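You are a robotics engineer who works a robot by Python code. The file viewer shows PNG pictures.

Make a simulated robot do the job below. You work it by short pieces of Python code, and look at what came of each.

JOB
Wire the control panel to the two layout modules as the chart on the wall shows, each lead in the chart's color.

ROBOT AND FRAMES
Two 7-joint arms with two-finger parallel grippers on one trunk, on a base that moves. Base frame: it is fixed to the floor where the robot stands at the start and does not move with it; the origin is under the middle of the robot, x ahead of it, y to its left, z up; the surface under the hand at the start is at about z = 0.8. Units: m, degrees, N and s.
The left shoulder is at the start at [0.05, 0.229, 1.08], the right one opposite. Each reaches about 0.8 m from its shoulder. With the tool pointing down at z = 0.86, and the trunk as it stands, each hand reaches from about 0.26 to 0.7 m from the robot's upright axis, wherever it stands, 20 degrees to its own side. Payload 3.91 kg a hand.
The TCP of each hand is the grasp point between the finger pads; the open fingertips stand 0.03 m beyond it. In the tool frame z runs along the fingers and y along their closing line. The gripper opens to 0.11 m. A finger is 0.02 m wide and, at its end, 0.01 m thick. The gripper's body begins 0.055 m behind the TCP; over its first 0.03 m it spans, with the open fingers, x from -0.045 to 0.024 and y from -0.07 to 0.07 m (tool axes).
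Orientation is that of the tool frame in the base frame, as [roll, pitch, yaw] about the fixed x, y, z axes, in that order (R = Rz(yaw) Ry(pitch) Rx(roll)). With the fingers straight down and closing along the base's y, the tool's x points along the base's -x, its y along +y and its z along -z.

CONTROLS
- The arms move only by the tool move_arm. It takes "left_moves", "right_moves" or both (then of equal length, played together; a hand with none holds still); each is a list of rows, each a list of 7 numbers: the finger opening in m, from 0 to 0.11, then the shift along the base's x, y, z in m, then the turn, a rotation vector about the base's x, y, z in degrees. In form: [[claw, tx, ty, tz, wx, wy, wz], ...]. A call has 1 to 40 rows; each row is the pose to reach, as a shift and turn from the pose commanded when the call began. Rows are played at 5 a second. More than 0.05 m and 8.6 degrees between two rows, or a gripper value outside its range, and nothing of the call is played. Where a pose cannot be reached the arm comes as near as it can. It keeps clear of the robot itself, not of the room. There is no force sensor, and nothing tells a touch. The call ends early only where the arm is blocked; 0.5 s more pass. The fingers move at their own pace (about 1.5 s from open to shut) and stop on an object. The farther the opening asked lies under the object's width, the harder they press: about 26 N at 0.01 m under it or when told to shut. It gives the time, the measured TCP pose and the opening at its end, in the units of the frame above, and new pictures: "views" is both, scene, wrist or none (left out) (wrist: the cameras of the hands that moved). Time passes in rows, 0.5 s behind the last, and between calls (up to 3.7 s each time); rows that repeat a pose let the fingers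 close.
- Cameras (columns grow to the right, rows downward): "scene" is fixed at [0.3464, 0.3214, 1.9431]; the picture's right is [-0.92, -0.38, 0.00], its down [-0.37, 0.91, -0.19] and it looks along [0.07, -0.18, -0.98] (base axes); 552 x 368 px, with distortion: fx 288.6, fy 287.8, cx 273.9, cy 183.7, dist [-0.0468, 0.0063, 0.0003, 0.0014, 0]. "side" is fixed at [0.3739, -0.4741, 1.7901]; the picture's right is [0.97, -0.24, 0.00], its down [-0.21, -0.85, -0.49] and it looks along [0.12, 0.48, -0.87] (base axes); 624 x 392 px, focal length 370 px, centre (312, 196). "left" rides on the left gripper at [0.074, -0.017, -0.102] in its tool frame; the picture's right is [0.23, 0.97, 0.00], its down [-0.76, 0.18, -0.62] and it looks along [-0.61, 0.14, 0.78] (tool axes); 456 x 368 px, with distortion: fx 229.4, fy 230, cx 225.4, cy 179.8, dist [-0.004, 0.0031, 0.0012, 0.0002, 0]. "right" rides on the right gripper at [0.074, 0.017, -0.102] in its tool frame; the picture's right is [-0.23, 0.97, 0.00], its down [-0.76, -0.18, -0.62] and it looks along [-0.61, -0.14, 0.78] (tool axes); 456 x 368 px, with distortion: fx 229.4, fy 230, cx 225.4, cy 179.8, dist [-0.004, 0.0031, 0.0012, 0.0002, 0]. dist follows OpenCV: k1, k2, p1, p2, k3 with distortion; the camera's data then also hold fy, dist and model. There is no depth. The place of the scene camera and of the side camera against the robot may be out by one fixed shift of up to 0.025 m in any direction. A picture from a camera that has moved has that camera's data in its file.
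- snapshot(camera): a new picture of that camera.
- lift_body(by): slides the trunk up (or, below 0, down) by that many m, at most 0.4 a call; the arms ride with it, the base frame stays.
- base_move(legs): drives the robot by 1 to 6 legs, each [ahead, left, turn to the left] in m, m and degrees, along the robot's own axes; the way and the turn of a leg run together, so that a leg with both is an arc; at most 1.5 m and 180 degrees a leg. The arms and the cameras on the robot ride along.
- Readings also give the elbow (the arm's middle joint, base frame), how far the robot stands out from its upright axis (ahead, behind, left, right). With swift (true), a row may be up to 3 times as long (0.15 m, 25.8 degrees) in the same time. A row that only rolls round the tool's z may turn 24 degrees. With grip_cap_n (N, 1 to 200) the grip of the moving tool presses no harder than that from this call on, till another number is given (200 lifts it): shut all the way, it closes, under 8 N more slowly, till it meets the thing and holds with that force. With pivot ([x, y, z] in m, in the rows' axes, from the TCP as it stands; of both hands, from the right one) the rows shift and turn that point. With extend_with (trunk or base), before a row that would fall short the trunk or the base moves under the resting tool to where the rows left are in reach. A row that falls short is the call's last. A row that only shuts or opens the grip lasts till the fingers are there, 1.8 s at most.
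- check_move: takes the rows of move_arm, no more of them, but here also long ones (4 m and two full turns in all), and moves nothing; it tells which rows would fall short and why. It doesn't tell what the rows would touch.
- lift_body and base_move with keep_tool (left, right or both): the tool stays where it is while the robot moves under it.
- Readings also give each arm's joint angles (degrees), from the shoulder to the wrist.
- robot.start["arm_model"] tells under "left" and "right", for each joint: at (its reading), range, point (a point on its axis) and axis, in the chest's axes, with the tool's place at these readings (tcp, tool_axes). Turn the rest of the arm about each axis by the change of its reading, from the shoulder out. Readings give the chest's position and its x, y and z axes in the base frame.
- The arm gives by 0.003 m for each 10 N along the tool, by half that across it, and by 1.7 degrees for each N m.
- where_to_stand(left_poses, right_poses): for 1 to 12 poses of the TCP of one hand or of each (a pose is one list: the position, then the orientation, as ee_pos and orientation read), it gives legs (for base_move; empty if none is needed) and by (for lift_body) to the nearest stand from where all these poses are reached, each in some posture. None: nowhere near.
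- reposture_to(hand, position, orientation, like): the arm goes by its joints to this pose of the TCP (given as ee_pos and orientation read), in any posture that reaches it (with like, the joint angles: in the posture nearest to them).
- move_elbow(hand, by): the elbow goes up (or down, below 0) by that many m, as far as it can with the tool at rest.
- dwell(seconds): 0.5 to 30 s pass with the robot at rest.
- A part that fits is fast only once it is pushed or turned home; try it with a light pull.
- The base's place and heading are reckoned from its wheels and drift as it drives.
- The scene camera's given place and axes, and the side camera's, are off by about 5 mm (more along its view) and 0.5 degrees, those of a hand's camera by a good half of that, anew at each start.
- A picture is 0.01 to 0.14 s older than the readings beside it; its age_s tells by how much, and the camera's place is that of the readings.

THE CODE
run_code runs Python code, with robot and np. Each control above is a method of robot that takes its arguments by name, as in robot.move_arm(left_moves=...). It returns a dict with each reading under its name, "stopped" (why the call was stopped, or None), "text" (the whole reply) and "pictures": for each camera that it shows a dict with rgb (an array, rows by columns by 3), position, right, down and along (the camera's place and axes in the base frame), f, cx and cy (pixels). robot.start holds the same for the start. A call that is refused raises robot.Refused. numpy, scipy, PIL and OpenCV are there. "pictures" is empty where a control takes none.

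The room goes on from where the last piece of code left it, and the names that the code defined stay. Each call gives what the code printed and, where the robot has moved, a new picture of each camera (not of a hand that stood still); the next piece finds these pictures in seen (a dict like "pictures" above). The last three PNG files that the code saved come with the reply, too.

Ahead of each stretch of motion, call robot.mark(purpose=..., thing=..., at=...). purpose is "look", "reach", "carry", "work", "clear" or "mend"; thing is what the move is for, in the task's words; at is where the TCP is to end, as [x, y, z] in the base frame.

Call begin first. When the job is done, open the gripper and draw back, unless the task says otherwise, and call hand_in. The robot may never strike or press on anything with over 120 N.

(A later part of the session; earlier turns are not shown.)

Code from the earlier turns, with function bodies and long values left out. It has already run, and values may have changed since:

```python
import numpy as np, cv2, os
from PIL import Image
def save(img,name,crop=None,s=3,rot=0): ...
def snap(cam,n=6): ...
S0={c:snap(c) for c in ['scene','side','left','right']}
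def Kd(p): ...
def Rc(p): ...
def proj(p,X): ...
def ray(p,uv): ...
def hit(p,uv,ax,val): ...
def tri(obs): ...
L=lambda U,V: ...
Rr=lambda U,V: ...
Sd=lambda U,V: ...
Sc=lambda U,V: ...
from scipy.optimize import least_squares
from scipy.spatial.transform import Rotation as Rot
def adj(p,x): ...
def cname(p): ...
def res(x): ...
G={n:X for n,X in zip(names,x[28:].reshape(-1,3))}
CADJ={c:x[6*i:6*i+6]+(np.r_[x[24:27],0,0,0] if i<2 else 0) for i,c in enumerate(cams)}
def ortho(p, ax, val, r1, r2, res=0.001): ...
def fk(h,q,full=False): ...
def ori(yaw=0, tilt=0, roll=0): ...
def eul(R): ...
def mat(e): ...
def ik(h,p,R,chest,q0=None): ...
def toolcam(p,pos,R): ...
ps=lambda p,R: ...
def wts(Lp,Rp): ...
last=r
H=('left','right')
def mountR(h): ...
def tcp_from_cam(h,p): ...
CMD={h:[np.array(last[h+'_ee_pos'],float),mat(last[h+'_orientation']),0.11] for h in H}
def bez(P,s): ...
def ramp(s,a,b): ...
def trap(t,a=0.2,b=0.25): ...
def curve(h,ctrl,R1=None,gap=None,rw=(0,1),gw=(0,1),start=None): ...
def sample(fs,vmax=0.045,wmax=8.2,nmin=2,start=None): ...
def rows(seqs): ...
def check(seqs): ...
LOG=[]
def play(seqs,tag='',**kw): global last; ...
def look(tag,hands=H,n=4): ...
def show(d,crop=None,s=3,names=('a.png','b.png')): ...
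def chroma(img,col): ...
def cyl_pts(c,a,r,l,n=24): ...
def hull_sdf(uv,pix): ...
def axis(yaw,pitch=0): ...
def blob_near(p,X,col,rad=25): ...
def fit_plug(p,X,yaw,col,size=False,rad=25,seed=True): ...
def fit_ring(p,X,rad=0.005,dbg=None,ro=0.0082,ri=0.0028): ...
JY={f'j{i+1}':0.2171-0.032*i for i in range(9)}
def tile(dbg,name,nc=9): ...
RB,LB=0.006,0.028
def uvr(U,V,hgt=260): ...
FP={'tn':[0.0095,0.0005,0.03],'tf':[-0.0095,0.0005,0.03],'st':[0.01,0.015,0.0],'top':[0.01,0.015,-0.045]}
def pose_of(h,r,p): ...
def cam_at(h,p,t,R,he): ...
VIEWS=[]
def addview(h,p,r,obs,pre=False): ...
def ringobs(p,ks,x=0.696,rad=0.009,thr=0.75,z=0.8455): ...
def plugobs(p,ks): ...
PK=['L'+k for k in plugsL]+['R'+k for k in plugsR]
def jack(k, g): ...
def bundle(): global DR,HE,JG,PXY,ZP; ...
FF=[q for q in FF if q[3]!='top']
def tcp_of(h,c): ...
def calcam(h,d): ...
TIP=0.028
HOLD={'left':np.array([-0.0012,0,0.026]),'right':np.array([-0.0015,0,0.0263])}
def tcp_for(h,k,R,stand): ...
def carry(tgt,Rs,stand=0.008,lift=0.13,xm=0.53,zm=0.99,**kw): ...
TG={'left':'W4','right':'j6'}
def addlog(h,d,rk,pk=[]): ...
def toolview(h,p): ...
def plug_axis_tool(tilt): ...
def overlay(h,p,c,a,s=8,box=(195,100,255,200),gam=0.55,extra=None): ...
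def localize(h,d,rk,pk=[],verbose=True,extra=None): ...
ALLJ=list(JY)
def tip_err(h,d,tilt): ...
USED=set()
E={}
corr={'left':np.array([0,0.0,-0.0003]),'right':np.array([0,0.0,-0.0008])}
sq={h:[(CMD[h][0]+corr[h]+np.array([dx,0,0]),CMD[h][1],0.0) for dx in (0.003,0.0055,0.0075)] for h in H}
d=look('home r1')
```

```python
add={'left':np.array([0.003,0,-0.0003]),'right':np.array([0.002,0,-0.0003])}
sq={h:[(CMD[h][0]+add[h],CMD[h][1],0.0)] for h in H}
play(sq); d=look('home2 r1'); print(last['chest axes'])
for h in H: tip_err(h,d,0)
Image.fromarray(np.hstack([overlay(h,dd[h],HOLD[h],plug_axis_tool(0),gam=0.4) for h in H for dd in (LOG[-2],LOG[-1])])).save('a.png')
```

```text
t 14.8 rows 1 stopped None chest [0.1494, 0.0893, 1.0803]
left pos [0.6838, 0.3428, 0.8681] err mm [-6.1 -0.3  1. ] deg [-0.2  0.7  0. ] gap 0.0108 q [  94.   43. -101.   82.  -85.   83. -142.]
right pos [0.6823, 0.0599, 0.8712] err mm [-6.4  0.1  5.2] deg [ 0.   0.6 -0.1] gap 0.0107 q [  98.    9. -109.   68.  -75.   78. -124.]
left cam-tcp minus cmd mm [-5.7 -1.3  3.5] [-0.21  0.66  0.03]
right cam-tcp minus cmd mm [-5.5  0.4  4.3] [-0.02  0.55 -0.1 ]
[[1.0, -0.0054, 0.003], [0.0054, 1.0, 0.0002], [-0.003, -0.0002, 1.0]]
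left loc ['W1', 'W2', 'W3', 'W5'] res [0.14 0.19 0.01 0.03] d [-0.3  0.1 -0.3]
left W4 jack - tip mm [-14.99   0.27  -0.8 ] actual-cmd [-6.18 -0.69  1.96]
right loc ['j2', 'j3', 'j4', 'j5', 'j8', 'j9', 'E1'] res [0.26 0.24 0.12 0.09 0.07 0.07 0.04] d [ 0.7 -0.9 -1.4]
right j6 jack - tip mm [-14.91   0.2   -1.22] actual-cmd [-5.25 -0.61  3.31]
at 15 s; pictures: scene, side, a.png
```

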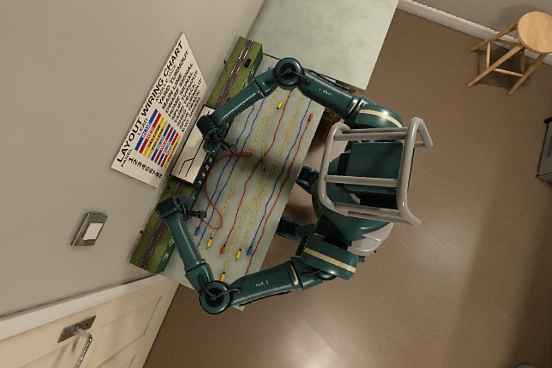

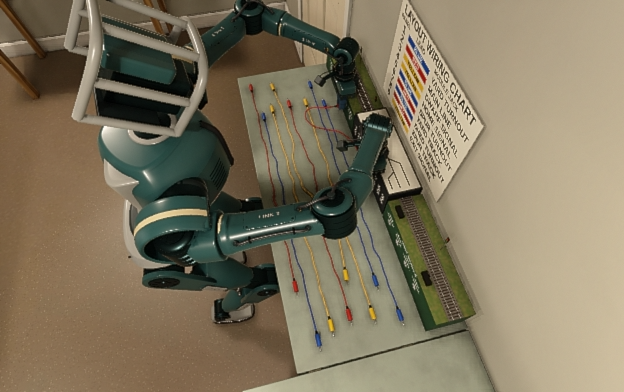

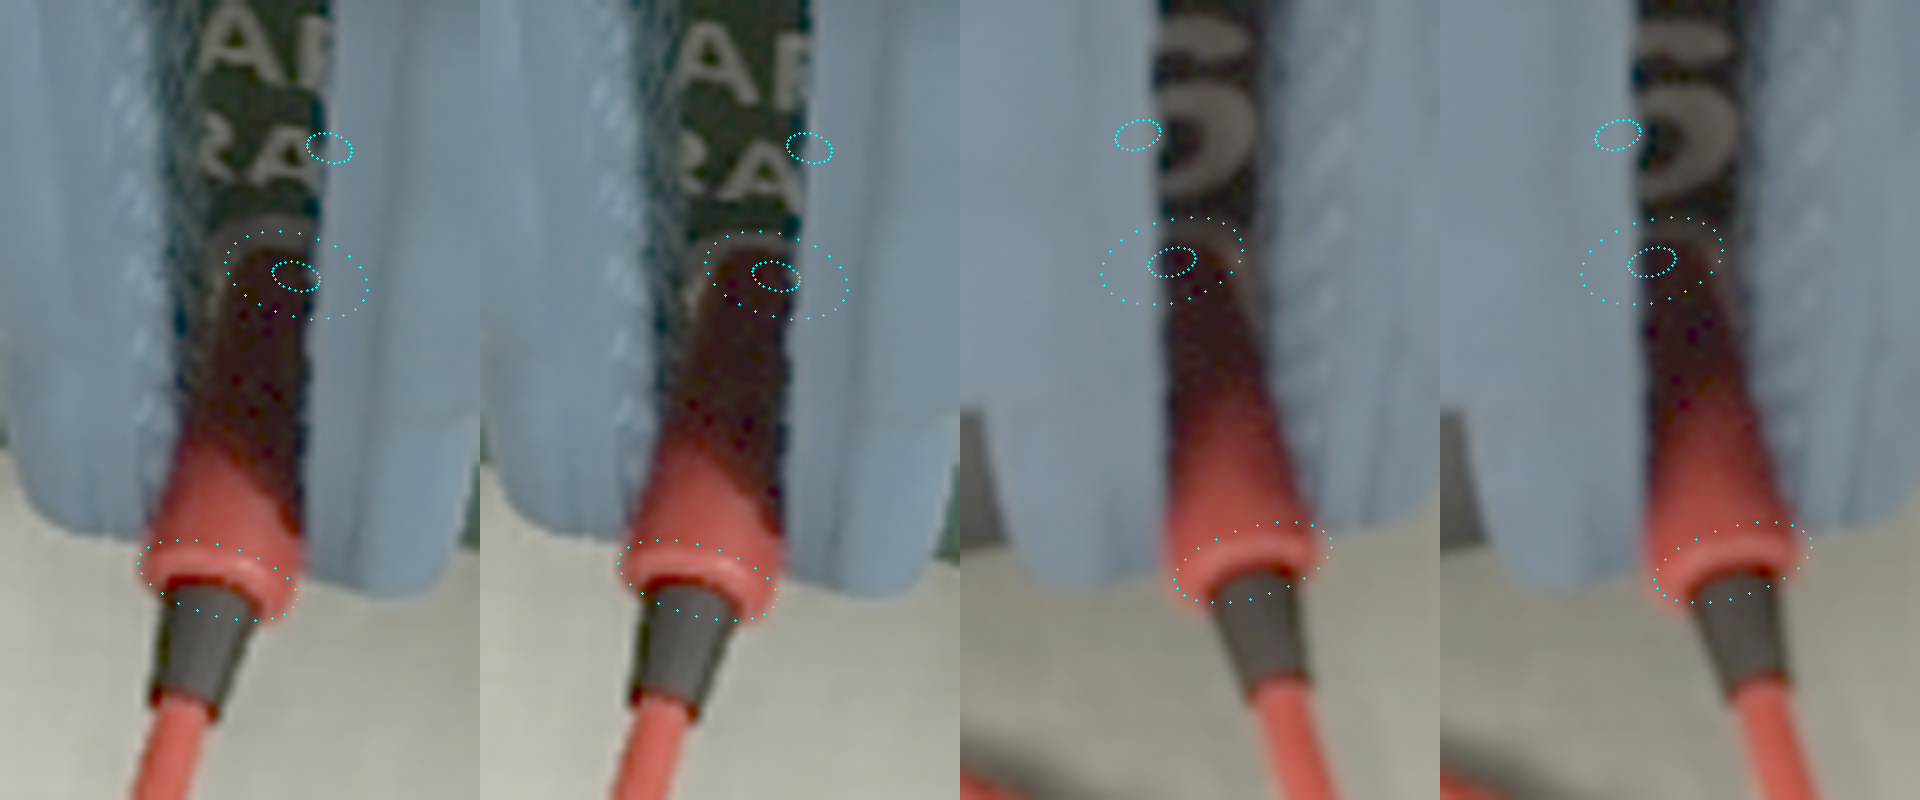

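```python
def rebase_seated(d,tilt):
    out={}
    for h in H:
        t,R=tcp_of(h,d['c'+h]); out[h]=t
    return out
seat=rebase_seated(LOG[-1],0)
sq={h:[(seat[h]+np.array([0.001,0,-0.0008]),CMD[h][1],0.0),(seat[h]+np.array([-0.002,0,-0.0005]),CMD[h][1],0.0)] for h in H}
play(sq); d=look('pull r1'); print(last['chest axes'])
for h in H: tip_err(h,d,0)
Image.fromarray(np.hstack([overlay(h,dd[h],HOLD[h],plug_axis_tool(0),gam=0.4) for h in H for dd in (LOG[-2],LOG[-1])])).save('a.png')
for c in ('scene','side'): d[c]=adj(snap(c),CADJ[c])
Image.fromarray(np.vstack([ortho(d[c],2,0.81,(0.34,0.72),(-0.42,0.62),0.0007) for c in ('scene','side')])).save('b.png')
```

```text
t 15.5 rows 2 stopped None chest [0.1518, 0.0893, 1.0804]
left pos [0.6833, 0.3428, 0.8677] err mm [ 1.6  0.4 -0.9] deg [-0.3 -0.2  0.2] gap 0.0108 q [  95.   44. -101.   84.  -86.   82. -140.]
right pos [0.6819, 0.0599, 0.8709] err mm [0.5 0.7 2. ] deg [-0.  -0.1 -0.1] gap 0.0108 q [  99.   10. -109.   71.  -76.   77. -123.]
left cam-tcp minus cmd mm [ 2.6 -1.6  0.7] [-0.29 -0.4   0.16]
right cam-tcp minus cmd mm [1.3 0.5 0.7] [ 0.12 -0.16 -0.27]
[[1.0, -0.0055, -0.0007], [0.0055, 1.0, -0.0002], [0.0007, 0.0002, 1.0]]
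left loc ['W1', 'W2', 'W3', 'W5'] res [0.1  0.26 0.09 0.01] d [-0.5  0.6  0. ]
left W4 jack - tip mm [-15.06   0.2   -0.73] actual-cmd [ 1.62 -0.04 -0.06]
right loc ['j2', 'j3', 'j4', 'j5', 'j8', 'j9', 'E1'] res [0.11 0.09 0.04 0.08 0.07 0.07 0.08] d [ 0.8 -0.5 -1.2]
right j6 jack - tip mm [-14.93   0.07  -1.22] actual-cmd [1.7  0.12 0.13]
at 16 s; pictures: scene, side, a.png, b.png
```

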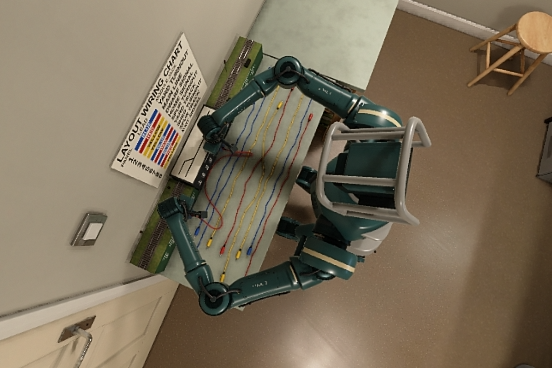

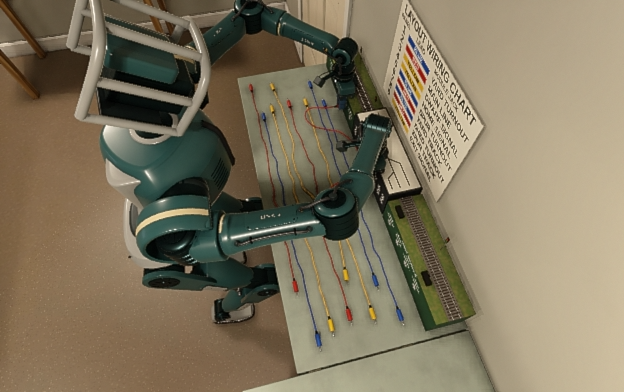

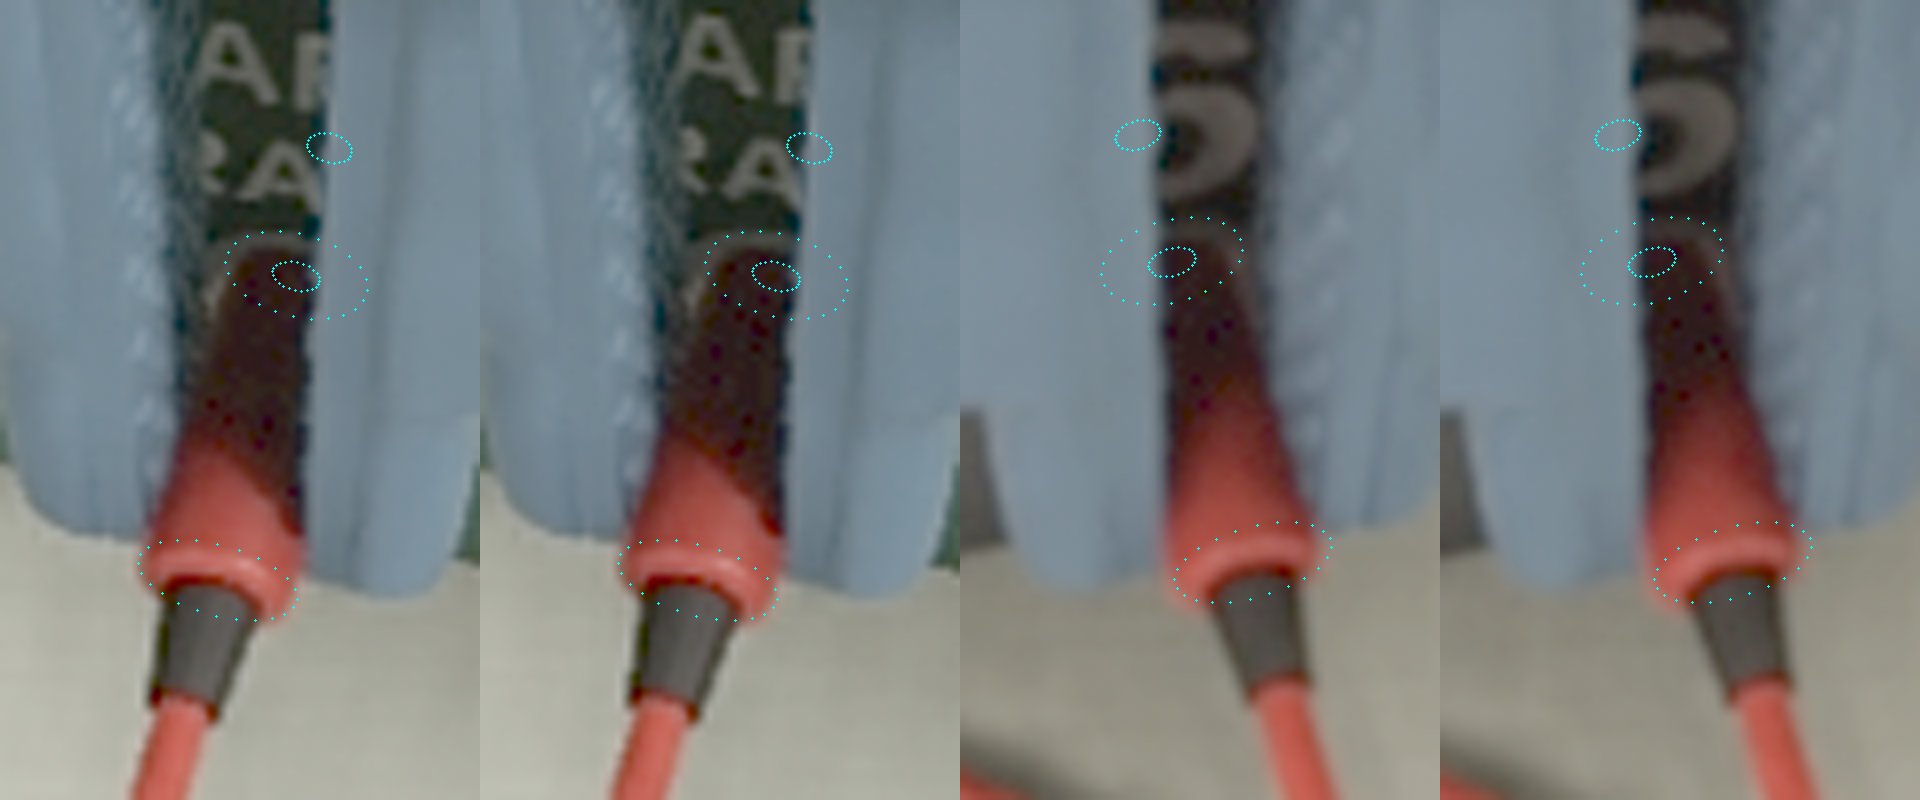

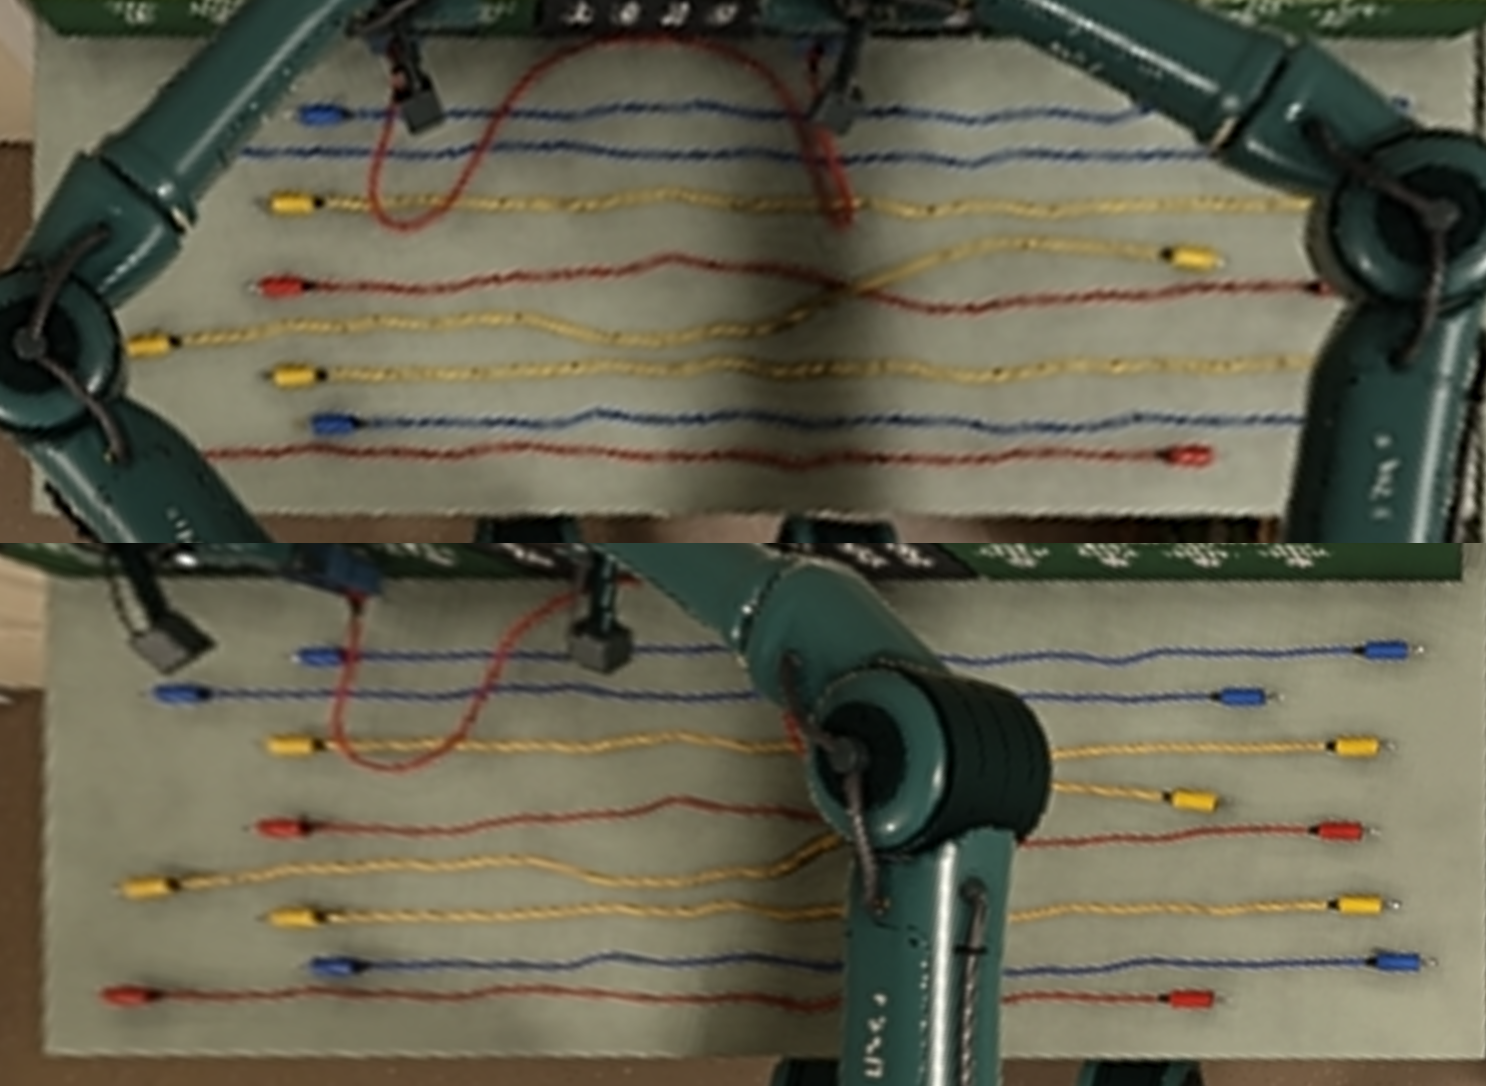

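```python
USED|={'W4','j6'}
def fkpose(h,r):
    T,R=fk(h,r[h+'_joint angles']); A=Rot.from_matrix(np.array(r['chest axes']).T).as_matrix(); return np.array(r['chest position'])+A@T,Rot.from_matrix(A@R).as_matrix()
for h in H:
    for i,d in enumerate(LOG):
        c=d.get('c'+h) or (d.get('v'+h) or {}).get('cam')
        if c is None: c=VIEWS[4+2*i+(h=='right')]['cam']
        t,R=tcp_of(h,c); tf,Rf=fkpose(h,d['r']); tc,_=tcp_from_cam(h,d[h])
        print(h,d['tag'].ljust(11),'fk',np.round((tf-t)*1000,1),'read',np.round((np.array(d['r'][h+'_ee_pos'])-t)*1000,1),'cam',np.round((tc-t)*1000,1),'chest',d['r']['chest position'],np.round(Rot.from_matrix(Rf@R.T).as_rotvec(degrees=True),2))
```

```text
left pre r1      fk [0.2 0.5 0.7] read [0.1 0.7 0.2] cam [ 1.4 -1.3  0.5] chest [0.1521, 0.0889, 1.0798] [ 0.01 -0.05  0.06]
left at r1       fk [0.1 0.2 0.1] read [-1.4  0.8 -1.4] cam [ 0.5 -0.4  0.2] chest [0.1518, 0.0887, 1.0798] [-0.16  0.02  0.02]
left grip r1     fk [0.5 0.4 0.7] read [-0.7  1.  -1.8] cam [ 0.1 -0.1  1. ] chest [0.1517, 0.0888, 1.0798] [-0.02 -0.07  0.1 ]
left pre-ins r1  fk [-0.4  0.7 -0.6] read [-0.4 -0.   0.9] cam [ 0.4 -0.   0.4] chest [0.1515, 0.0889, 1.08] [ 0.12 -0.1  -0.02]
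left enter r1    fk [-0.7  0.4 -0.7] read [-0.3  0.5  0.4] cam [ 1.  -1.8  0.6] chest [0.1513, 0.0889, 1.0801] [ 0.14  0.03 -0.07]
left mid r1      fk [-0.5  0.2  0.7] read [-0.5  0.7  0.4] cam [ 1.8 -1.9  1.3] chest [0.151, 0.0885, 1.082] [ 0.11  0.13 -0.12]
left home r1     fk [-0.5 -1.3 -0.6] read [-0.8  0.7  0.2] cam [ 0.1 -0.9  0.9] chest [0.1494, 0.0873, 1.0801] [ 0.17 -0.05 -0.05]
left home2 r1    fk [-0.1  1.4 -0.2] read [ 0.1  0.4 -1. ] cam [ 0.5 -0.6  1.6] chest [0.1494, 0.0893, 1.0803] [ 0.12 -0.05 -0.04]
left pull r1     fk [-1.4  0.4 -0.4] read [-0.   0.4 -0.8] cam [ 1.  -1.6  0.8] chest [0.1518, 0.0893, 1.0804] [ 0.11  0.02 -0.2 ]
right pre r1      fk [0.2 0.8 0.9] read [ 0.3  0.2 -0.1] cam [ 1.2 -1.  -0.2] chest [0.1521, 0.0889, 1.0798] [-0.02  0.11  0.2 ]
right at r1       fk [0.3 0.1 1.2] read [-0.7  0.9 -0.3] cam [0.4 0.1 0.4] chest [0.1518, 0.0887, 1.0798] [ 0.05  0.   -0.05]
right grip r1     fk [0.3 0.5 0.8] read [0.1 0.2 0.4] cam [ 0.  -0.6 -0.2] chest [0.1517, 0.0888, 1.0798] [-0.01 -0.01  0.05]
right pre-ins r1  fk [-0.9  0.5 -0.5] read [-0.3  0.2  0.2] cam [ 0.5 -0.4 -0.3] chest [0.1515, 0.0889, 1.08] [ 0.    0.19 -0.12]
right enter r1    fk [-0.9  1.1 -0.1] read [-0.1 -0.4  0.5] cam [-0.3  0.2  1. ] chest [0.1513, 0.0889, 1.0801] [-0.01  0.02 -0.09]
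right mid r1      fk [-0.5  0.4  1.5] read [-1.4  1.   0.3] cam [-0.2 -0.2  0.9] chest [0.151, 0.0885, 1.082] [-0.08  0.06 -0.14]
right home r1     fk [-1.3 -0.7 -0.2] read [-1.1  0.7  1.9] cam [-0.2 -0.2  1.4] chest [0.1494, 0.0873, 1.0801] [-0.08  0.04 -0.13]
right home2 r1    fk [-0.3  1.4  0.2] read [-1.1  0.7  1.8] cam [-0.2  1.   0.9] chest [0.1494, 0.0893, 1.0803] [-0.12  0.03 -0.15]
right pull r1     fk [-1.6  1.  -0.1] read [-1.2  0.6  1.9] cam [-0.4  0.3  0.6] chest [0.1518, 0.0893, 1.0804] [-0.12  0.01 -0.03]
at 16 s; pictures: none, as the robot has not moved
```

```python
CH0=np.array([0.1517,0.0888,1.0800])
def pose_of(h,r,p):
    t,R=tcp_from_cam(h,p); t2=np.array(r[h+'_ee_pos']); R2=mat(r[h+'_orientation'])
    if h+'_joint angles' not in r: return (t+t2)/2,Rot.from_matrix([R,R2]).mean().as_matrix()
    tf,Rf=fkpose(h,r); tilt=r['chest axes'][0][2]; ch=np.array(r['chest position'])
    if np.linalg.norm(ch-CH0)<0.006: tf=tf-ch+0.2*ch+0.8*(CH0+[-0.8*tilt,0,0])
    return 0.6*tf+0.2*t+0.2*t2,Rot.from_matrix([R,R2,Rf,Rf]).mean().as_matrix()
for i,(di,h) in enumerate([(0,'left'),(0,'right'),(1,'left'),(1,'right'),(3,'left'),(3,'right')]):
    VIEWS[4+i]['t'],VIEWS[4+i]['R']=pose_of(h,LOG[di]['r'],LOG[di][h])
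d=LOG[4]; addlog('left',d,['W1','W2','W3','W5','j1'],['Lb2']); addlog('right',d,['j2','j3','j4','j5','j8','j9','E1'])
import inspect
_src_note='bundle priors'
def bundle2(sig=0.0004):
    global HE,JG,ZP,PXY,DR
    nv=len(VIEWS); fk_=list(FP); PK0=np.array([G[k][:2] for k in PK])
    def un(x): return {'left':x[:6],'right':x[6:12]},x[12:21],x[21],x[22:25],x[25:37].reshape(4,3),x[37:73].reshape(18,2),x[73:].reshape(nv,6)
    def f(x,rep=False):
        he,g,zp,dr,fp,pxy,dv=un(x); r=[]
        for h in H:
            c=cam_at(h,S0[h],np.zeros(3),np.eye(3),he[h]); ff=[q for q in FF if q[0]==h]
            X=[fp[fk_.index(q[3])]*[1,q[2],1]+[0,q[2]*q[1]/2,0] for q in ff]
            e=proj(c,X)-[q[4] for q in ff]; r+=list(e.ravel()/0.5); r+=list(he[h][:3]/0.003)+list(he[h][3:]/np.radians(0.3))
        r+=list(((fp-np.array(list(FP.values())))/np.array([[.0007,.001,.0007],[.0007,.001,.0007],[.0007,.001,.002],[.0007,.001,.002]])).ravel())
        for iv,(v,e6) in enumerate(zip(VIEWS,dv)):
            t=v['t']+e6[:3]; R=Rot.from_rotvec(e6[3:]).as_matrix()@v['R']
            if v['pre']: M=Rot.from_rotvec([0,0,dr[2]]).as_matrix(); t=M@t+[dr[0],dr[1],0]; R=M@R
            c=cam_at(v['h'],v['p'],t,R,he[v['h']]); v['cam']=c
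            X=[np.r_[pxy[PK.index(k)],zp] if k in PK else jack(k,g) for k in v['obs']]
            e=proj(c,X)-np.array(list(v['obs'].values())); r+=list(e.ravel()/0.2); r+=list(e6[:3]/(sig if iv>3 else 0.0007))+list(e6[3:]/np.radians(0.08))
            if rep: print(v['h'],len(X),'rms px',round(np.sqrt((e**2).mean()),2),'dpose',np.round(e6[:3]*1000,1),np.round(np.degrees(e6[3:]),2))
        r+=list(dr/[0.004,0.004,0.005]); r+=list((pxy-PK0).ravel()/0.05)
        return np.array(r)
    x0=np.r_[HE['left'],HE['right'],JG,ZP,DR,np.array(list(FP.values())).ravel(),np.array([PXY[k][:2] for k in PK]).ravel(),np.zeros(6*nv)]
    s=least_squares(f,x0,loss='soft_l1',f_scale=2,x_scale=0.001); f(s.x,True)
    HE,JG,ZP,DR,fp,pxy,dv=un(s.x); PXY={k:np.r_[p,ZP] for k,p in zip(PK,pxy)}
    print('cost',s.cost,'HE',{h:(np.round(HE[h][:3]*1000,1),np.round(np.degrees(HE[h][3:]),2)) for h in H}); print('JG',JG,'ZP',ZP); print(fp[:2])
bundle2()
for k in PK: G[k]=PXY[k].copy()
for k in JY: JY[k]=jack(k,JG)[1]
def localize(h,d,rk,pk=[],verbose=True,sig=0.00045):
    t0,R0=pose_of(h,d['r'],d[h]); c=cam_at(h,d[h],t0,R0,HE[h]); obs={}
    for k in rk:
        X=jack(k,JG); u=proj(c,X)[0]
        if (X-c['position'])@c['along']<0.02 or not(12<u[0]<444 and 10<u[1]<250): continue
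        Y,sc=fit_ring(c,X,0.005)
        if sc>0.9: obs[k]=(X,proj(c,Y)[0])
    for k in pk:
        X,yw,_,e=fit_plug(c,PXY[k],np.radians(90 if k[0]=='L' else -90),k[1]); obs[k]=(PXY[k],proj(c,X)[0])
    X=np.array([o[0] for o in obs.values()]); U=np.array([o[1] for o in obs.values()])
    mk=lambda e:cam_at(h,d[h],t0+e[:3],Rot.from_rotvec(e[3:]).as_matrix()@R0,HE[h])
    if len(obs):
        s=least_squares(lambda e:np.r_[(proj(mk(e),X)-U).ravel()/0.15,e[:3]/sig,e[3:]/np.radians(0.08)],np.zeros(6),x_scale=0.001,loss='soft_l1',f_scale=2); e=s.x
        if verbose: print(h,'loc',list(obs),'res',np.round(np.linalg.norm(proj(mk(e),X)-U,axis=1),2),'d',np.round(e[:3]*1000,1))
    else: e=np.zeros(6)
    d['c'+h]=mk(e); return tcp_of(h,mk(e))
def held(h,d,col,tilt):
    # plug centre in the tool frame: depth from the table height, place along the axis from its outline
    t,R=tcp_of(h,d['c'+h]); tv=toolview(h,d[h]); a=plug_axis_tool(tilt); A=chroma(d[h]['rgb'],col)
    up=np.cross(a,[0,1,0]); up=up*np.sign(-up[2]); c0=np.array([0,0,0.026]); c0=c0+up*(ZP-(t+R@c0)[2])/(R@up)[2]
    uv=proj(tv,cyl_pts(c0-a*0.012,a,RB,0.008)); lo=(uv.min(0)-5).astype(int); hi=(uv.max(0)+6).astype(int)
    pix=np.array([(i,j) for i in range(lo[0],hi[0]) for j in range(lo[1],hi[1])]); al=A[pix[:,1],pix[:,0]]
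    def model(y):
        c=c0+a*y[0]+np.array([0,y[1],0]); sg=lambda s:1/(1+np.exp(np.clip(s/0.5,-30,30)))
        body=sg(hull_sdf(proj(tv,cyl_pts(c,a,RB*0.98,LB-0.0008)),pix))
        b=np.vstack([cyl_pts(c-a*0.014,a,0.0038,1e-5),cyl_pts(c-a*0.0235,a,0.0026,1e-5)]); return body*(1-sg(hull_sdf(proj(tv,b),pix)))
    w=(hull_sdf(proj(tv,cyl_pts(c0-a*0.0155,a,RB+0.0015,0.007)),pix)<0)
    best=min((least_squares(lambda y:((model(y)-al)*w),[s0,0],x_scale=0.001) for s0 in (-0.002,0,0.002)),key=lambda s:s.cost)
    return c0+a*best.x[0],best.x[1],best.cost
for h,rk,pk in (('left',['W1'],['Lb3']),('right',['E2','E3'],[])):
    localize(h,LOG[2],rk,pk); o=held(h,LOG[2],'r',0); print(o); HOLD[h]=o[0]
USED0=USED; USED=set()
for i in (3,4,8):
    for h in H: tip_err(h,LOG[i],0)
USED=USED0
Image.fromarray(np.hstack([overlay(h,dd[h],HOLD[h],plug_axis_tool(0),gam=0.5) for h in H for dd in (LOG[2],LOG[-1])])).save('a.png')
```

```text
left 16 rms px 0.07 dpose [-0.1  0.2 -0.2] [ 0.04  0.03 -0.04]
right 18 rms px 0.11 dpose [ 0.1 -0.3  0.1] [-0.01  0.01  0.03]
left 16 rms px 0.07 dpose [0.5 0.2 0.3] [ 0.03 -0.03 -0.03]
right 20 rms px 0.14 dpose [ 0.3 -0.1  0.3] [-0.04 -0.03  0.01]
left 3 rms px 0.11 dpose [-0.4  0.  -0.3] [ 0.01  0.03 -0.05]
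right 3 rms px 0.14 dpose [-0.3 -0.  -0.1] [ 0.05 -0.01 -0.2 ]
left 3 rms px 0.06 dpose [ 0.2 -0.1  0.2] [-0.   -0.01  0.02]
right 2 rms px 0.06 dpose [-0.1  0.1 -0.3] [ 0.01 -0.01  0.  ]
left 6 rms px 0.07 dpose [-0.1 -0.2 -0. ] [-0.04 -0.02  0.05]
right 6 rms px 0.08 dpose [0.1 0.1 0.4] [ 0.02 -0.01  0.06]
left 6 rms px 0.06 dpose [0.  0.4 0.1] [-0.05  0.    0.05]
right 7 rms px 0.06 dpose [ 0.3 -0.3 -0.2] [ 0.01 -0.    0.03]
cost 50.6679876530654 HE {'left': (array([-3.2,  1.4,  3.1]), array([-0.41, -0.09, -0.11])), 'right': (array([-2.9,  0.5,  2.7]), array([-0.18, -0.01, -0.29]))}
JG [ 0.6977  0.0005  0.8418  0.2197  0.032   0.2846  0.0582 -0.1063  0.0622] ZP 0.8078706004217693
[[ 0.0092  0.0012  0.0297]
 [-0.0096  0.0011  0.0296]]
left loc ['W1', 'Lb3'] res [0.01 0.  ] d [-0.2 -0.2 -0.1]
(array([0.0005, 0.    , 0.0261]), np.float64(0.00038343090113043696), np.float64(4.289213136641478))
right loc ['E2'] res [0.01] d [-0.1  0.1 -0.1]
(array([0.0003, 0.    , 0.0264]), np.float64(0.00010725794634078643), np.float64(8.350809862219396))
left loc ['j1', 'W1', 'W2', 'W3', 'W5'] res [0.08 0.11 0.17 0.04 0.14] d [-0.1 -0.2 -0.1]
left W4 jack - tip mm [10.77 -1.32  2.82] actual-cmd [-22.41   1.8   -3.57]
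right loc ['j2', 'j3', 'j4', 'j5', 'j8', 'j9', 'E1'] res [0.06 0.05 0.05 0.29 0.23 0.14 0.08] d [0.2 0.  0.4]
right j6 jack - tip mm [9.48 0.21 1.23] actual-cmd [-20.89   0.26  -2.02]
left loc ['j1', 'W1', 'W2', 'W3', 'W5'] res [0.07 0.14 0.15 0.08 0.13] d [0.1 0.3 0. ]
left W4 jack - tip mm [-0.65  0.84 -0.15] actual-cmd [-10.94  -0.42  -0.55]
right loc ['j2', 'j3', 'j4', 'j5', 'j8', 'j9', 'E1'] res [0.16 0.11 0.18 0.04 0.13 0.06 0.04] d [ 0.3 -0.3 -0.2]
right j6 jack - tip mm [-0.35  0.38 -0.66] actual-cmd [-11.06   0.07  -0.13]
left loc ['W1', 'W2', 'W3', 'W5'] res [0.15 0.23 0.06 0.04] d [0.1 0.4 0.5]
left W4 jack - tip mm [-13.05   0.31  -0.86] actual-cmd [1.31 0.19 0.01]
right loc ['j2', 'j3', 'j4', 'j5', 'j8', 'j9', 'E1'] res [0.16 0.1  0.07 0.1  0.02 0.04 0.05] d [ 0.7 -0.4 -0.2]
right j6 jack - tip mm [-12.79   0.1   -0.97] actual-cmd [1.36 0.25 0.16]
at 16 s; pictures: a.png
```

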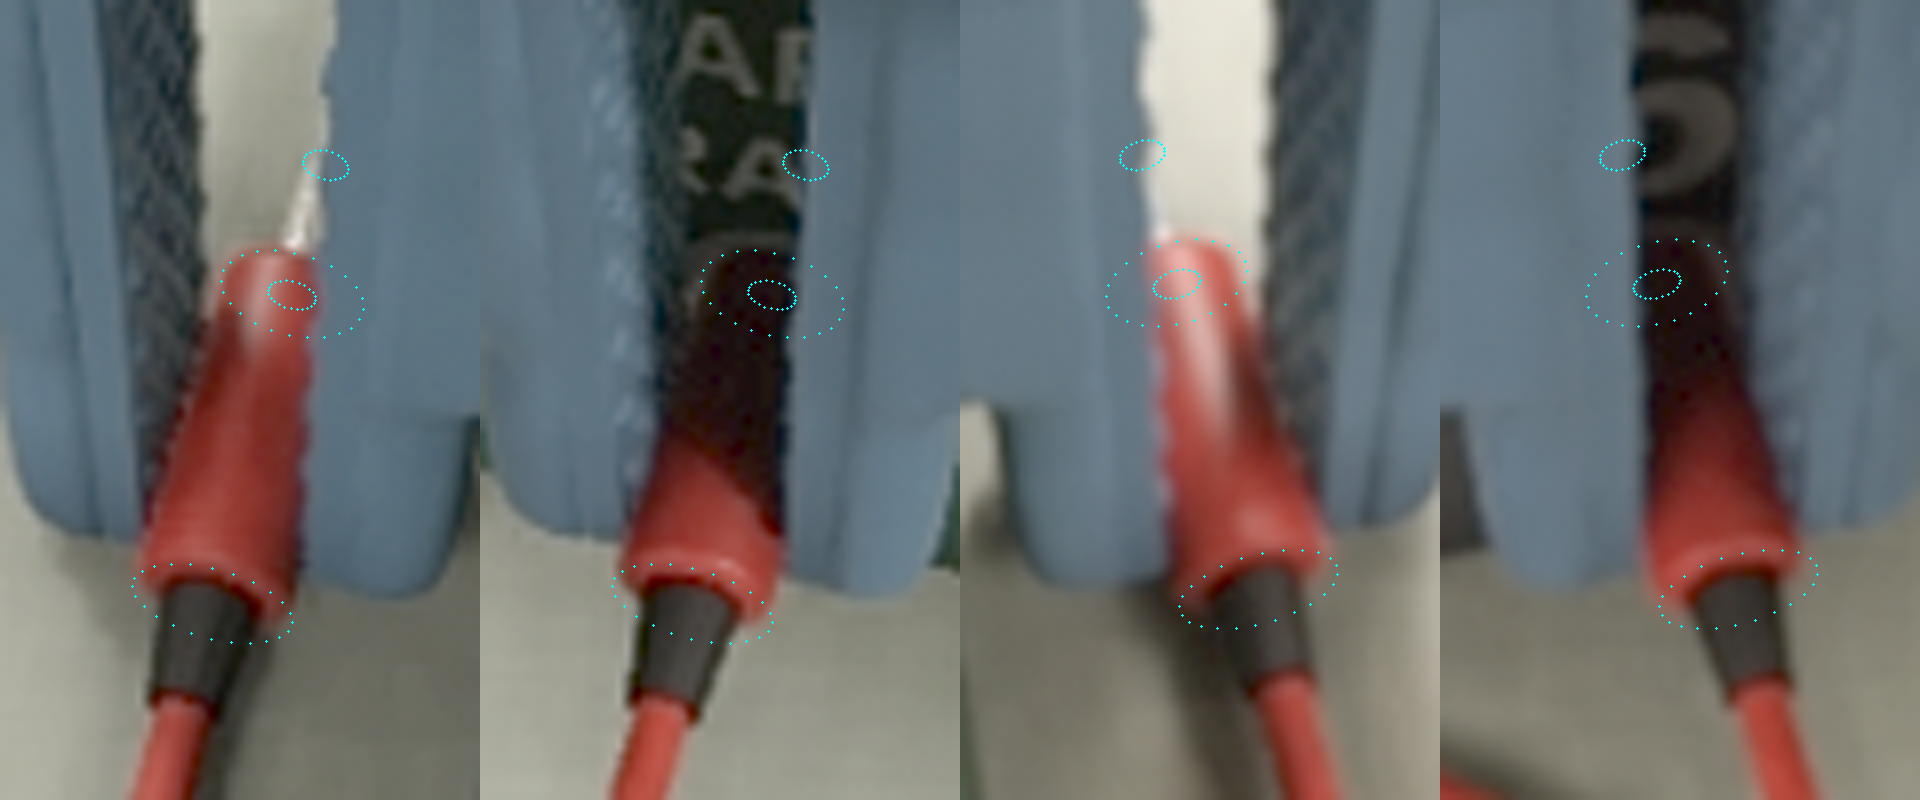

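```python
SG={'left':1,'right':-1}; KEY={'left':'L','right':'R'}
YAW={k:(90. if k[0]=='L' else -90.) for k in PK}
def grasp_pose(h,X,yawdeg,tilt,lean,up=0.0,bias=0.0):
    R=ori(yawdeg,tilt,-lean*SG[h]); return X+np.array([bias,0,up])-axis(np.radians(yawdeg))*0.0008-R[:,2]*0.026,R
def release_reach(lead,tilt,lean,gap=0.026,up=0.0022,hgt=0.13,dry=False):
    start={h:[CMD[h][0],CMD[h][1],0.02] for h in H}; fs={}
    for h in H:
        k=KEY[h]+lead; T,R=grasp_pose(h,PXY[k],YAW[k],tilt,lean[h],up); p0=CMD[h][0]; u0=-CMD[h][1][:,2]; u=-R[:,2]
        fs[h]=curve(h,[p0+u0*0.075,p0+np.array([-0.05,0,hgt-0.01]),T+u*(hgt+0.02),T+u*0.07,T],R,gap,rw=(0.12,0.85),gw=(0.3,0.6),start=start[h])
    sq=sample(fs,start=start)
    return {h:[(CMD[h][0],CMD[h][1],0.02)]+sq[h] for h in H}
def go_reach(sq,thing_old,thing):
    robot.mark(purpose='clear',thing=thing_old,at=[float(v) for v in CMD['left'][0]])
    play({h:s[:1] for h,s in sq.items()})
    robot.mark(purpose='reach',thing=thing,at=[float(v) for v in sq['left'][-1][0]])
    play({h:s[1:] for h,s in sq.items()})
sq=release_reach('b2',0,{'left':11,'right':11},gap=0.024,up=0.003)
for h in H: print(np.array([q[0] for q in sq[h]]))
if 'every row' in check(sq):
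    go_reach(sq,'red lead','blue lead'); d=look('at b2'); show(d,(0,0,456,260),3)
```

```text
[[0.6817 0.3424 0.8686]
 [0.6817 0.3424 0.8711]
 [0.6814 0.3424 0.8784]
 [0.6801 0.3425 0.89  ]
 [0.6769 0.3429 0.9049]
 [0.6714 0.3442 0.9212]
 [0.6645 0.3465 0.9351]
 [0.657  0.3498 0.946 ]
 [0.6495 0.354  0.9539]
 [0.6424 0.3591 0.9584]
 [0.6361 0.3647 0.9597]
 [0.6308 0.3705 0.9575]
 [0.6269 0.3762 0.9521]
 [0.6243 0.3815 0.9434]
 [0.6231 0.3861 0.9317]
 [0.6234 0.3899 0.9172]
 [0.625  0.3926 0.9004]
 [0.6275 0.3943 0.8821]
 [0.6303 0.3951 0.8659]
 [0.6327 0.3953 0.853 ]
 [0.6345 0.3953 0.8438]
 [0.6355 0.3953 0.8382]
 [0.6359 0.3953 0.8364]]
[[ 0.6814  0.0592  0.8689]
 [ 0.6814  0.0592  0.8713]
 [ 0.6811  0.0591  0.8786]
 [ 0.6798  0.0584  0.8902]
 [ 0.6767  0.055   0.9052]
 [ 0.6713  0.0454  0.9215]
 [ 0.6647  0.0281  0.9353]
 [ 0.6577  0.0028  0.9462]
 [ 0.6507 -0.0298  0.9541]
 [ 0.6442 -0.0684  0.9586]
 [ 0.6386 -0.1109  0.9598]
 [ 0.6341 -0.1553  0.9577]
 [ 0.6308 -0.1989  0.9522]
 [ 0.6289 -0.2395  0.9434]
 [ 0.6284 -0.275   0.9317]
 [ 0.6291 -0.3037  0.9172]
 [ 0.6311 -0.3247  0.9004]
 [ 0.6338 -0.3375  0.8821]
 [ 0.6367 -0.3431  0.8659]
 [ 0.6391 -0.3449  0.853 ]
 [ 0.6409 -0.3452  0.8438]
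 [ 0.6419 -0.3453  0.8382]
 [ 0.6423 -0.3453  0.8364]]
every row is in reach
t 16.1 rows 1 stopped None chest [0.1515, 0.0889, 1.0804]
left pos [0.6815, 0.3421, 0.8708] err mm [-0.2 -0.3  2.2] deg [-0.5 -0.1 -0. ] gap 0.0198 q [  95.   44. -101.   84.  -85.   82. -140.]
right pos [0.6802, 0.0596, 0.8699] err mm [-1.2  0.4  1. ] deg [-0.  -0.1 -0.1] gap 0.0194 q [  99.   10. -109.   71.  -76.   77. -123.]
t 21.0 rows 22 stopped None chest [0.1522, 0.0892, 1.0815]
left pos [0.6354, 0.398, 0.8394] err mm [-0.5  2.7  3. ] deg [-0.3 -0.3 -0.1] gap 0.0235 q [  94.   62. -106.  104.  -99.   70.  -45.]
right pos [0.6433, -0.3454, 0.8361] err mm [ 1.  -0.1 -0.3] deg [0.1 0.1 0. ] gap 0.0236 q [ 106.   68. -122.   90.  -88.   62.  -69.]
left cam-tcp minus cmd mm [ 0.1 -0.   4.1] [-0.16 -0.18 -0.02]
right cam-tcp minus cmd mm [-0.2 -0.6 -0.4] [0.08 0.06 0.02]
at 21 s; pictures: scene, right, left, side, a.png, b.png
```

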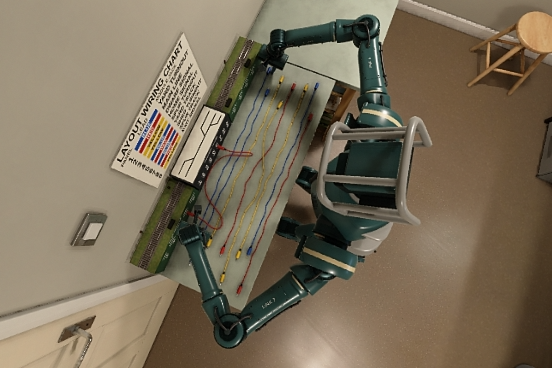

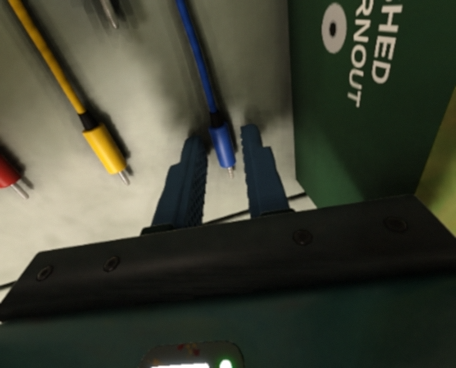

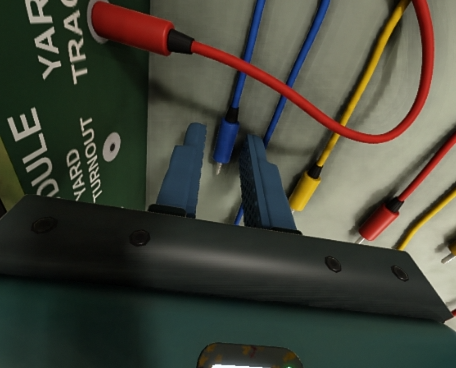

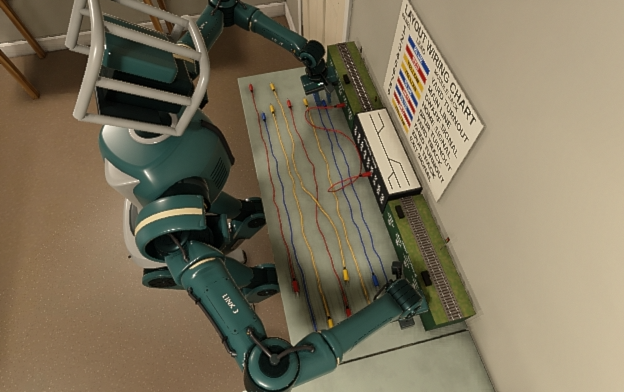

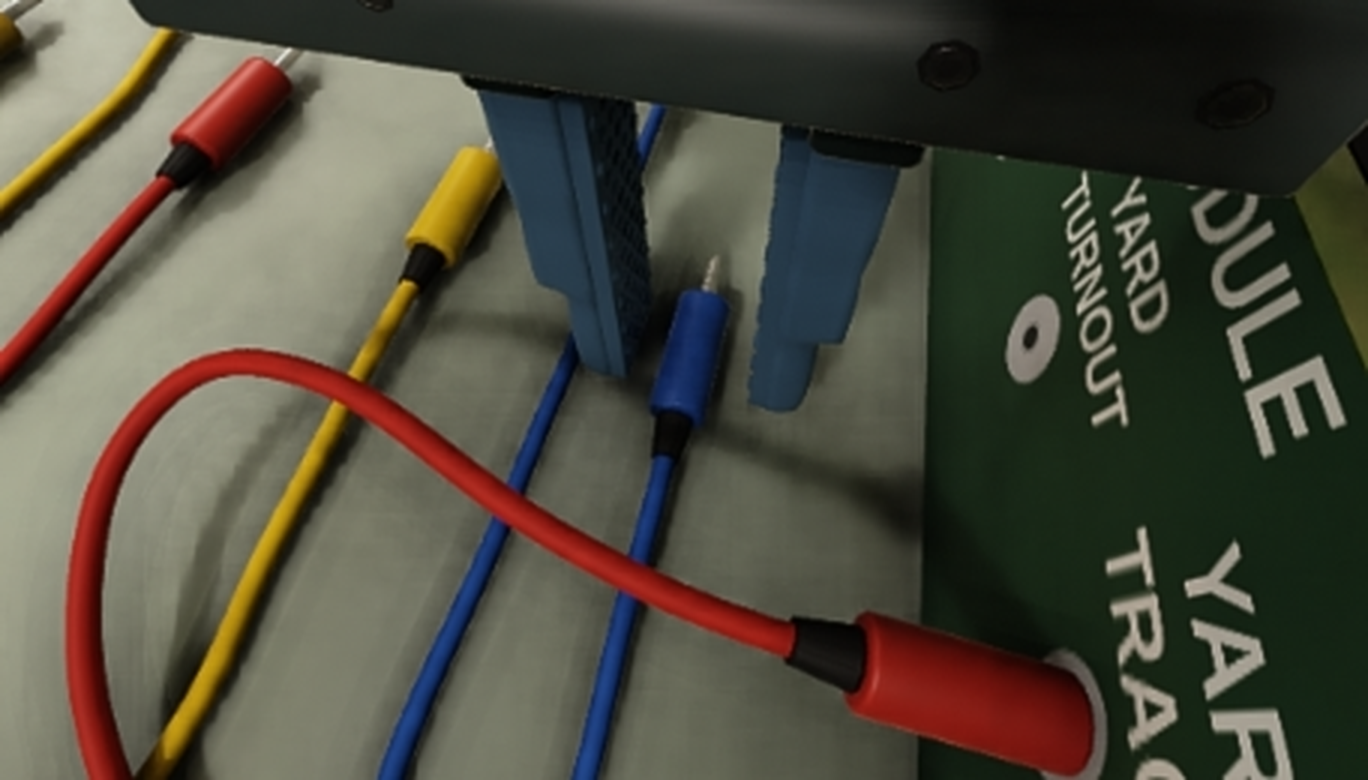

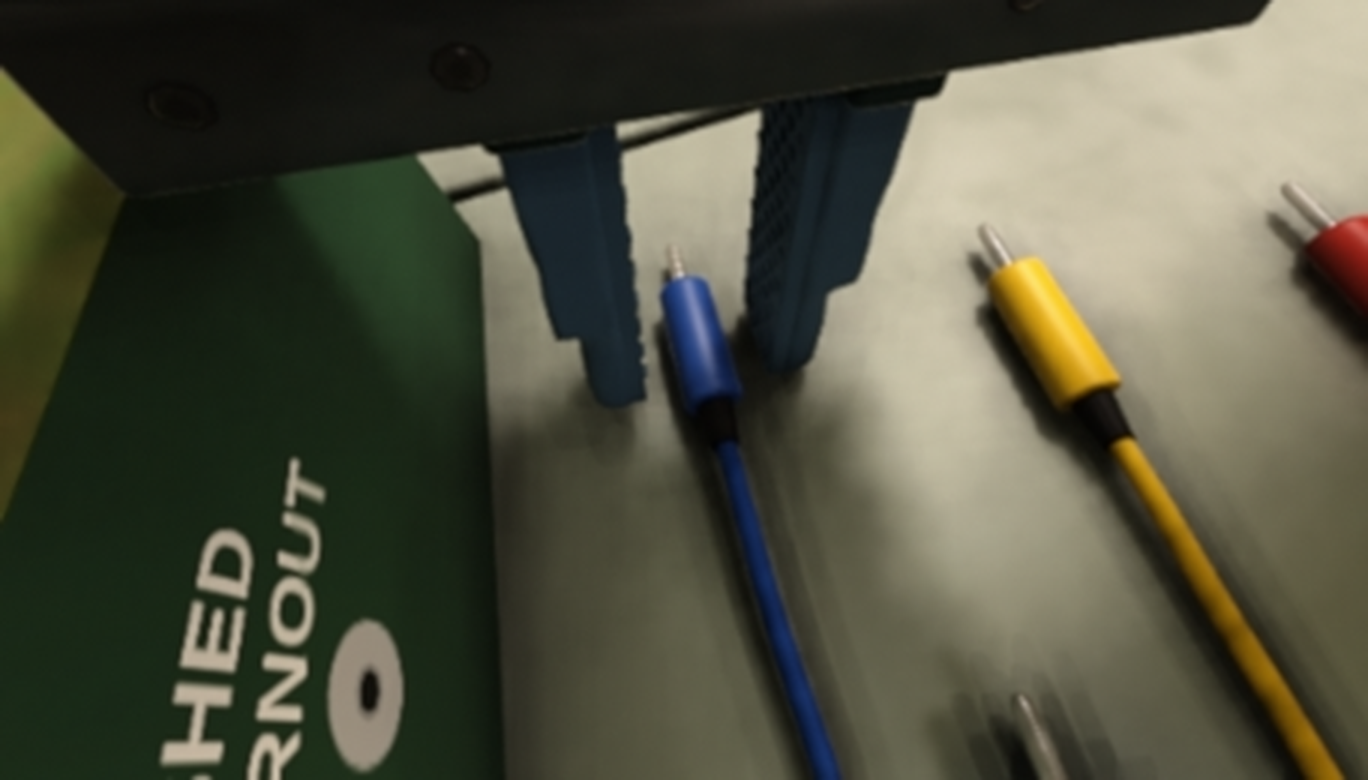

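```python
def plan_close(lead,tilt,lean,refs,d=None):
    d=d or LOG[-1]; sq={}
    for h in H:
        t,R=localize(h,d,*refs[h]); k=KEY[h]+lead
        X,yw,_,e=fit_plug(d['c'+h],PXY[k],np.radians(YAW[k]),lead[0])
        T,Rt=grasp_pose(h,X,np.degrees(yw),tilt,lean[h])
        print(h,'plug',X,'moved',np.round((X-PXY[k])*1000,1),'yaw',round(np.degrees(yw),1),'fit',round(e,3),'corr mm',np.round((T-t)*1000,1),'act-cmd',np.round((t-CMD[h][0])*1000,1))
        CMD[h][0]=t; 
        if abs(np.degrees(yw)-YAW[k])<2.5: Rt=CMD[h][1]
        sq[h]=[(T,Rt,0.018),(T,Rt,0.0)]
    return sq
def after_close(lead,tilt,refs):
    d=look('grip '+lead)
    for h in H:
        localize(h,d,*refs[h]); o=held(h,d,lead[0],tilt); HOLD[h]=o[0]+plug_axis_tool(tilt)*0.001; print(h,'hold',HOLD[h],o[1:])
    Image.fromarray(np.hstack([overlay(h,dd[h],HOLD[h],plug_axis_tool(tilt),gam=0.6) for h in H for dd in (LOG[-2],LOG[-1])])).save('a.png')
    return d
refs={'left':(['W3'],['Lr5']),'right':(['E4'],['Ry4'])}
sq=plan_close('b2',0,{'left':11,'right':11},refs)
robot.mark(purpose='reach',thing='blue lead',at=[float(v) for v in sq['left'][-1][0]])
play(sq); d=after_close('b2',0,refs)
```

```text
left loc ['W3', 'Lr5'] res [0.06 0.08] d [-0.1 -0.9  1.9]
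left plug [0.6404 0.3961 0.8079] moved [-0.4 -0.   0. ] yaw 90.9 fit 0.184 corr mm [-0.6 -0.2 -6.6] act-cmd [0.2 0.1 3.6]
right loc ['E4', 'Ry4'] res [0.11 0.2 ] d [-1.3  0.6  1.5]
right plug [ 0.6465 -0.3437  0.8079] moved [-0.8  2.4  0. ] yaw -90.4 fit 0.257 corr mm [ 0.3  1.7 -2.7] act-cmd [-1.1  0.7 -0.3]
t 22.1 rows 2 stopped None chest [0.152, 0.0891, 1.0815]
left pos [0.6355, 0.3952, 0.832] err mm [ 0.  -0.  -1.4] deg [-0.2 -0.3 -0.1] gap 0.0109 q [  93.   61. -106.  104. -100.   69.  -45.]
right pos [0.6426, -0.3425, 0.834] err mm [1.  0.4 0.6] deg [0.1 0.1 0. ] gap 0.0108 q [ 106.   68. -122.   90.  -88.   62.  -69.]
left cam-tcp minus cmd mm [ 1.9 -0.7  0.4] [-0.14 -0.33  0.04]
right cam-tcp minus cmd mm [ 1.2 -1.7  0.5] [ 0.05  0.02 -0.05]
left loc ['W3', 'Lr5'] res [0.07 0.1 ] d [-0.3 -0.9  2. ]
left hold [-0.0008  0.      0.0261] (np.float64(0.0002733958831445078), np.float64(7.258333681404395))
right loc ['E4', 'Ry4'] res [0.11 0.18] d [-1.4  0.1  1.4]
right hold [-0.0022  0.      0.0262] (np.float64(0.0001601394565123201), np.float64(8.424243472949176))
at 22 s; pictures: scene, right, left, side, a.png
```

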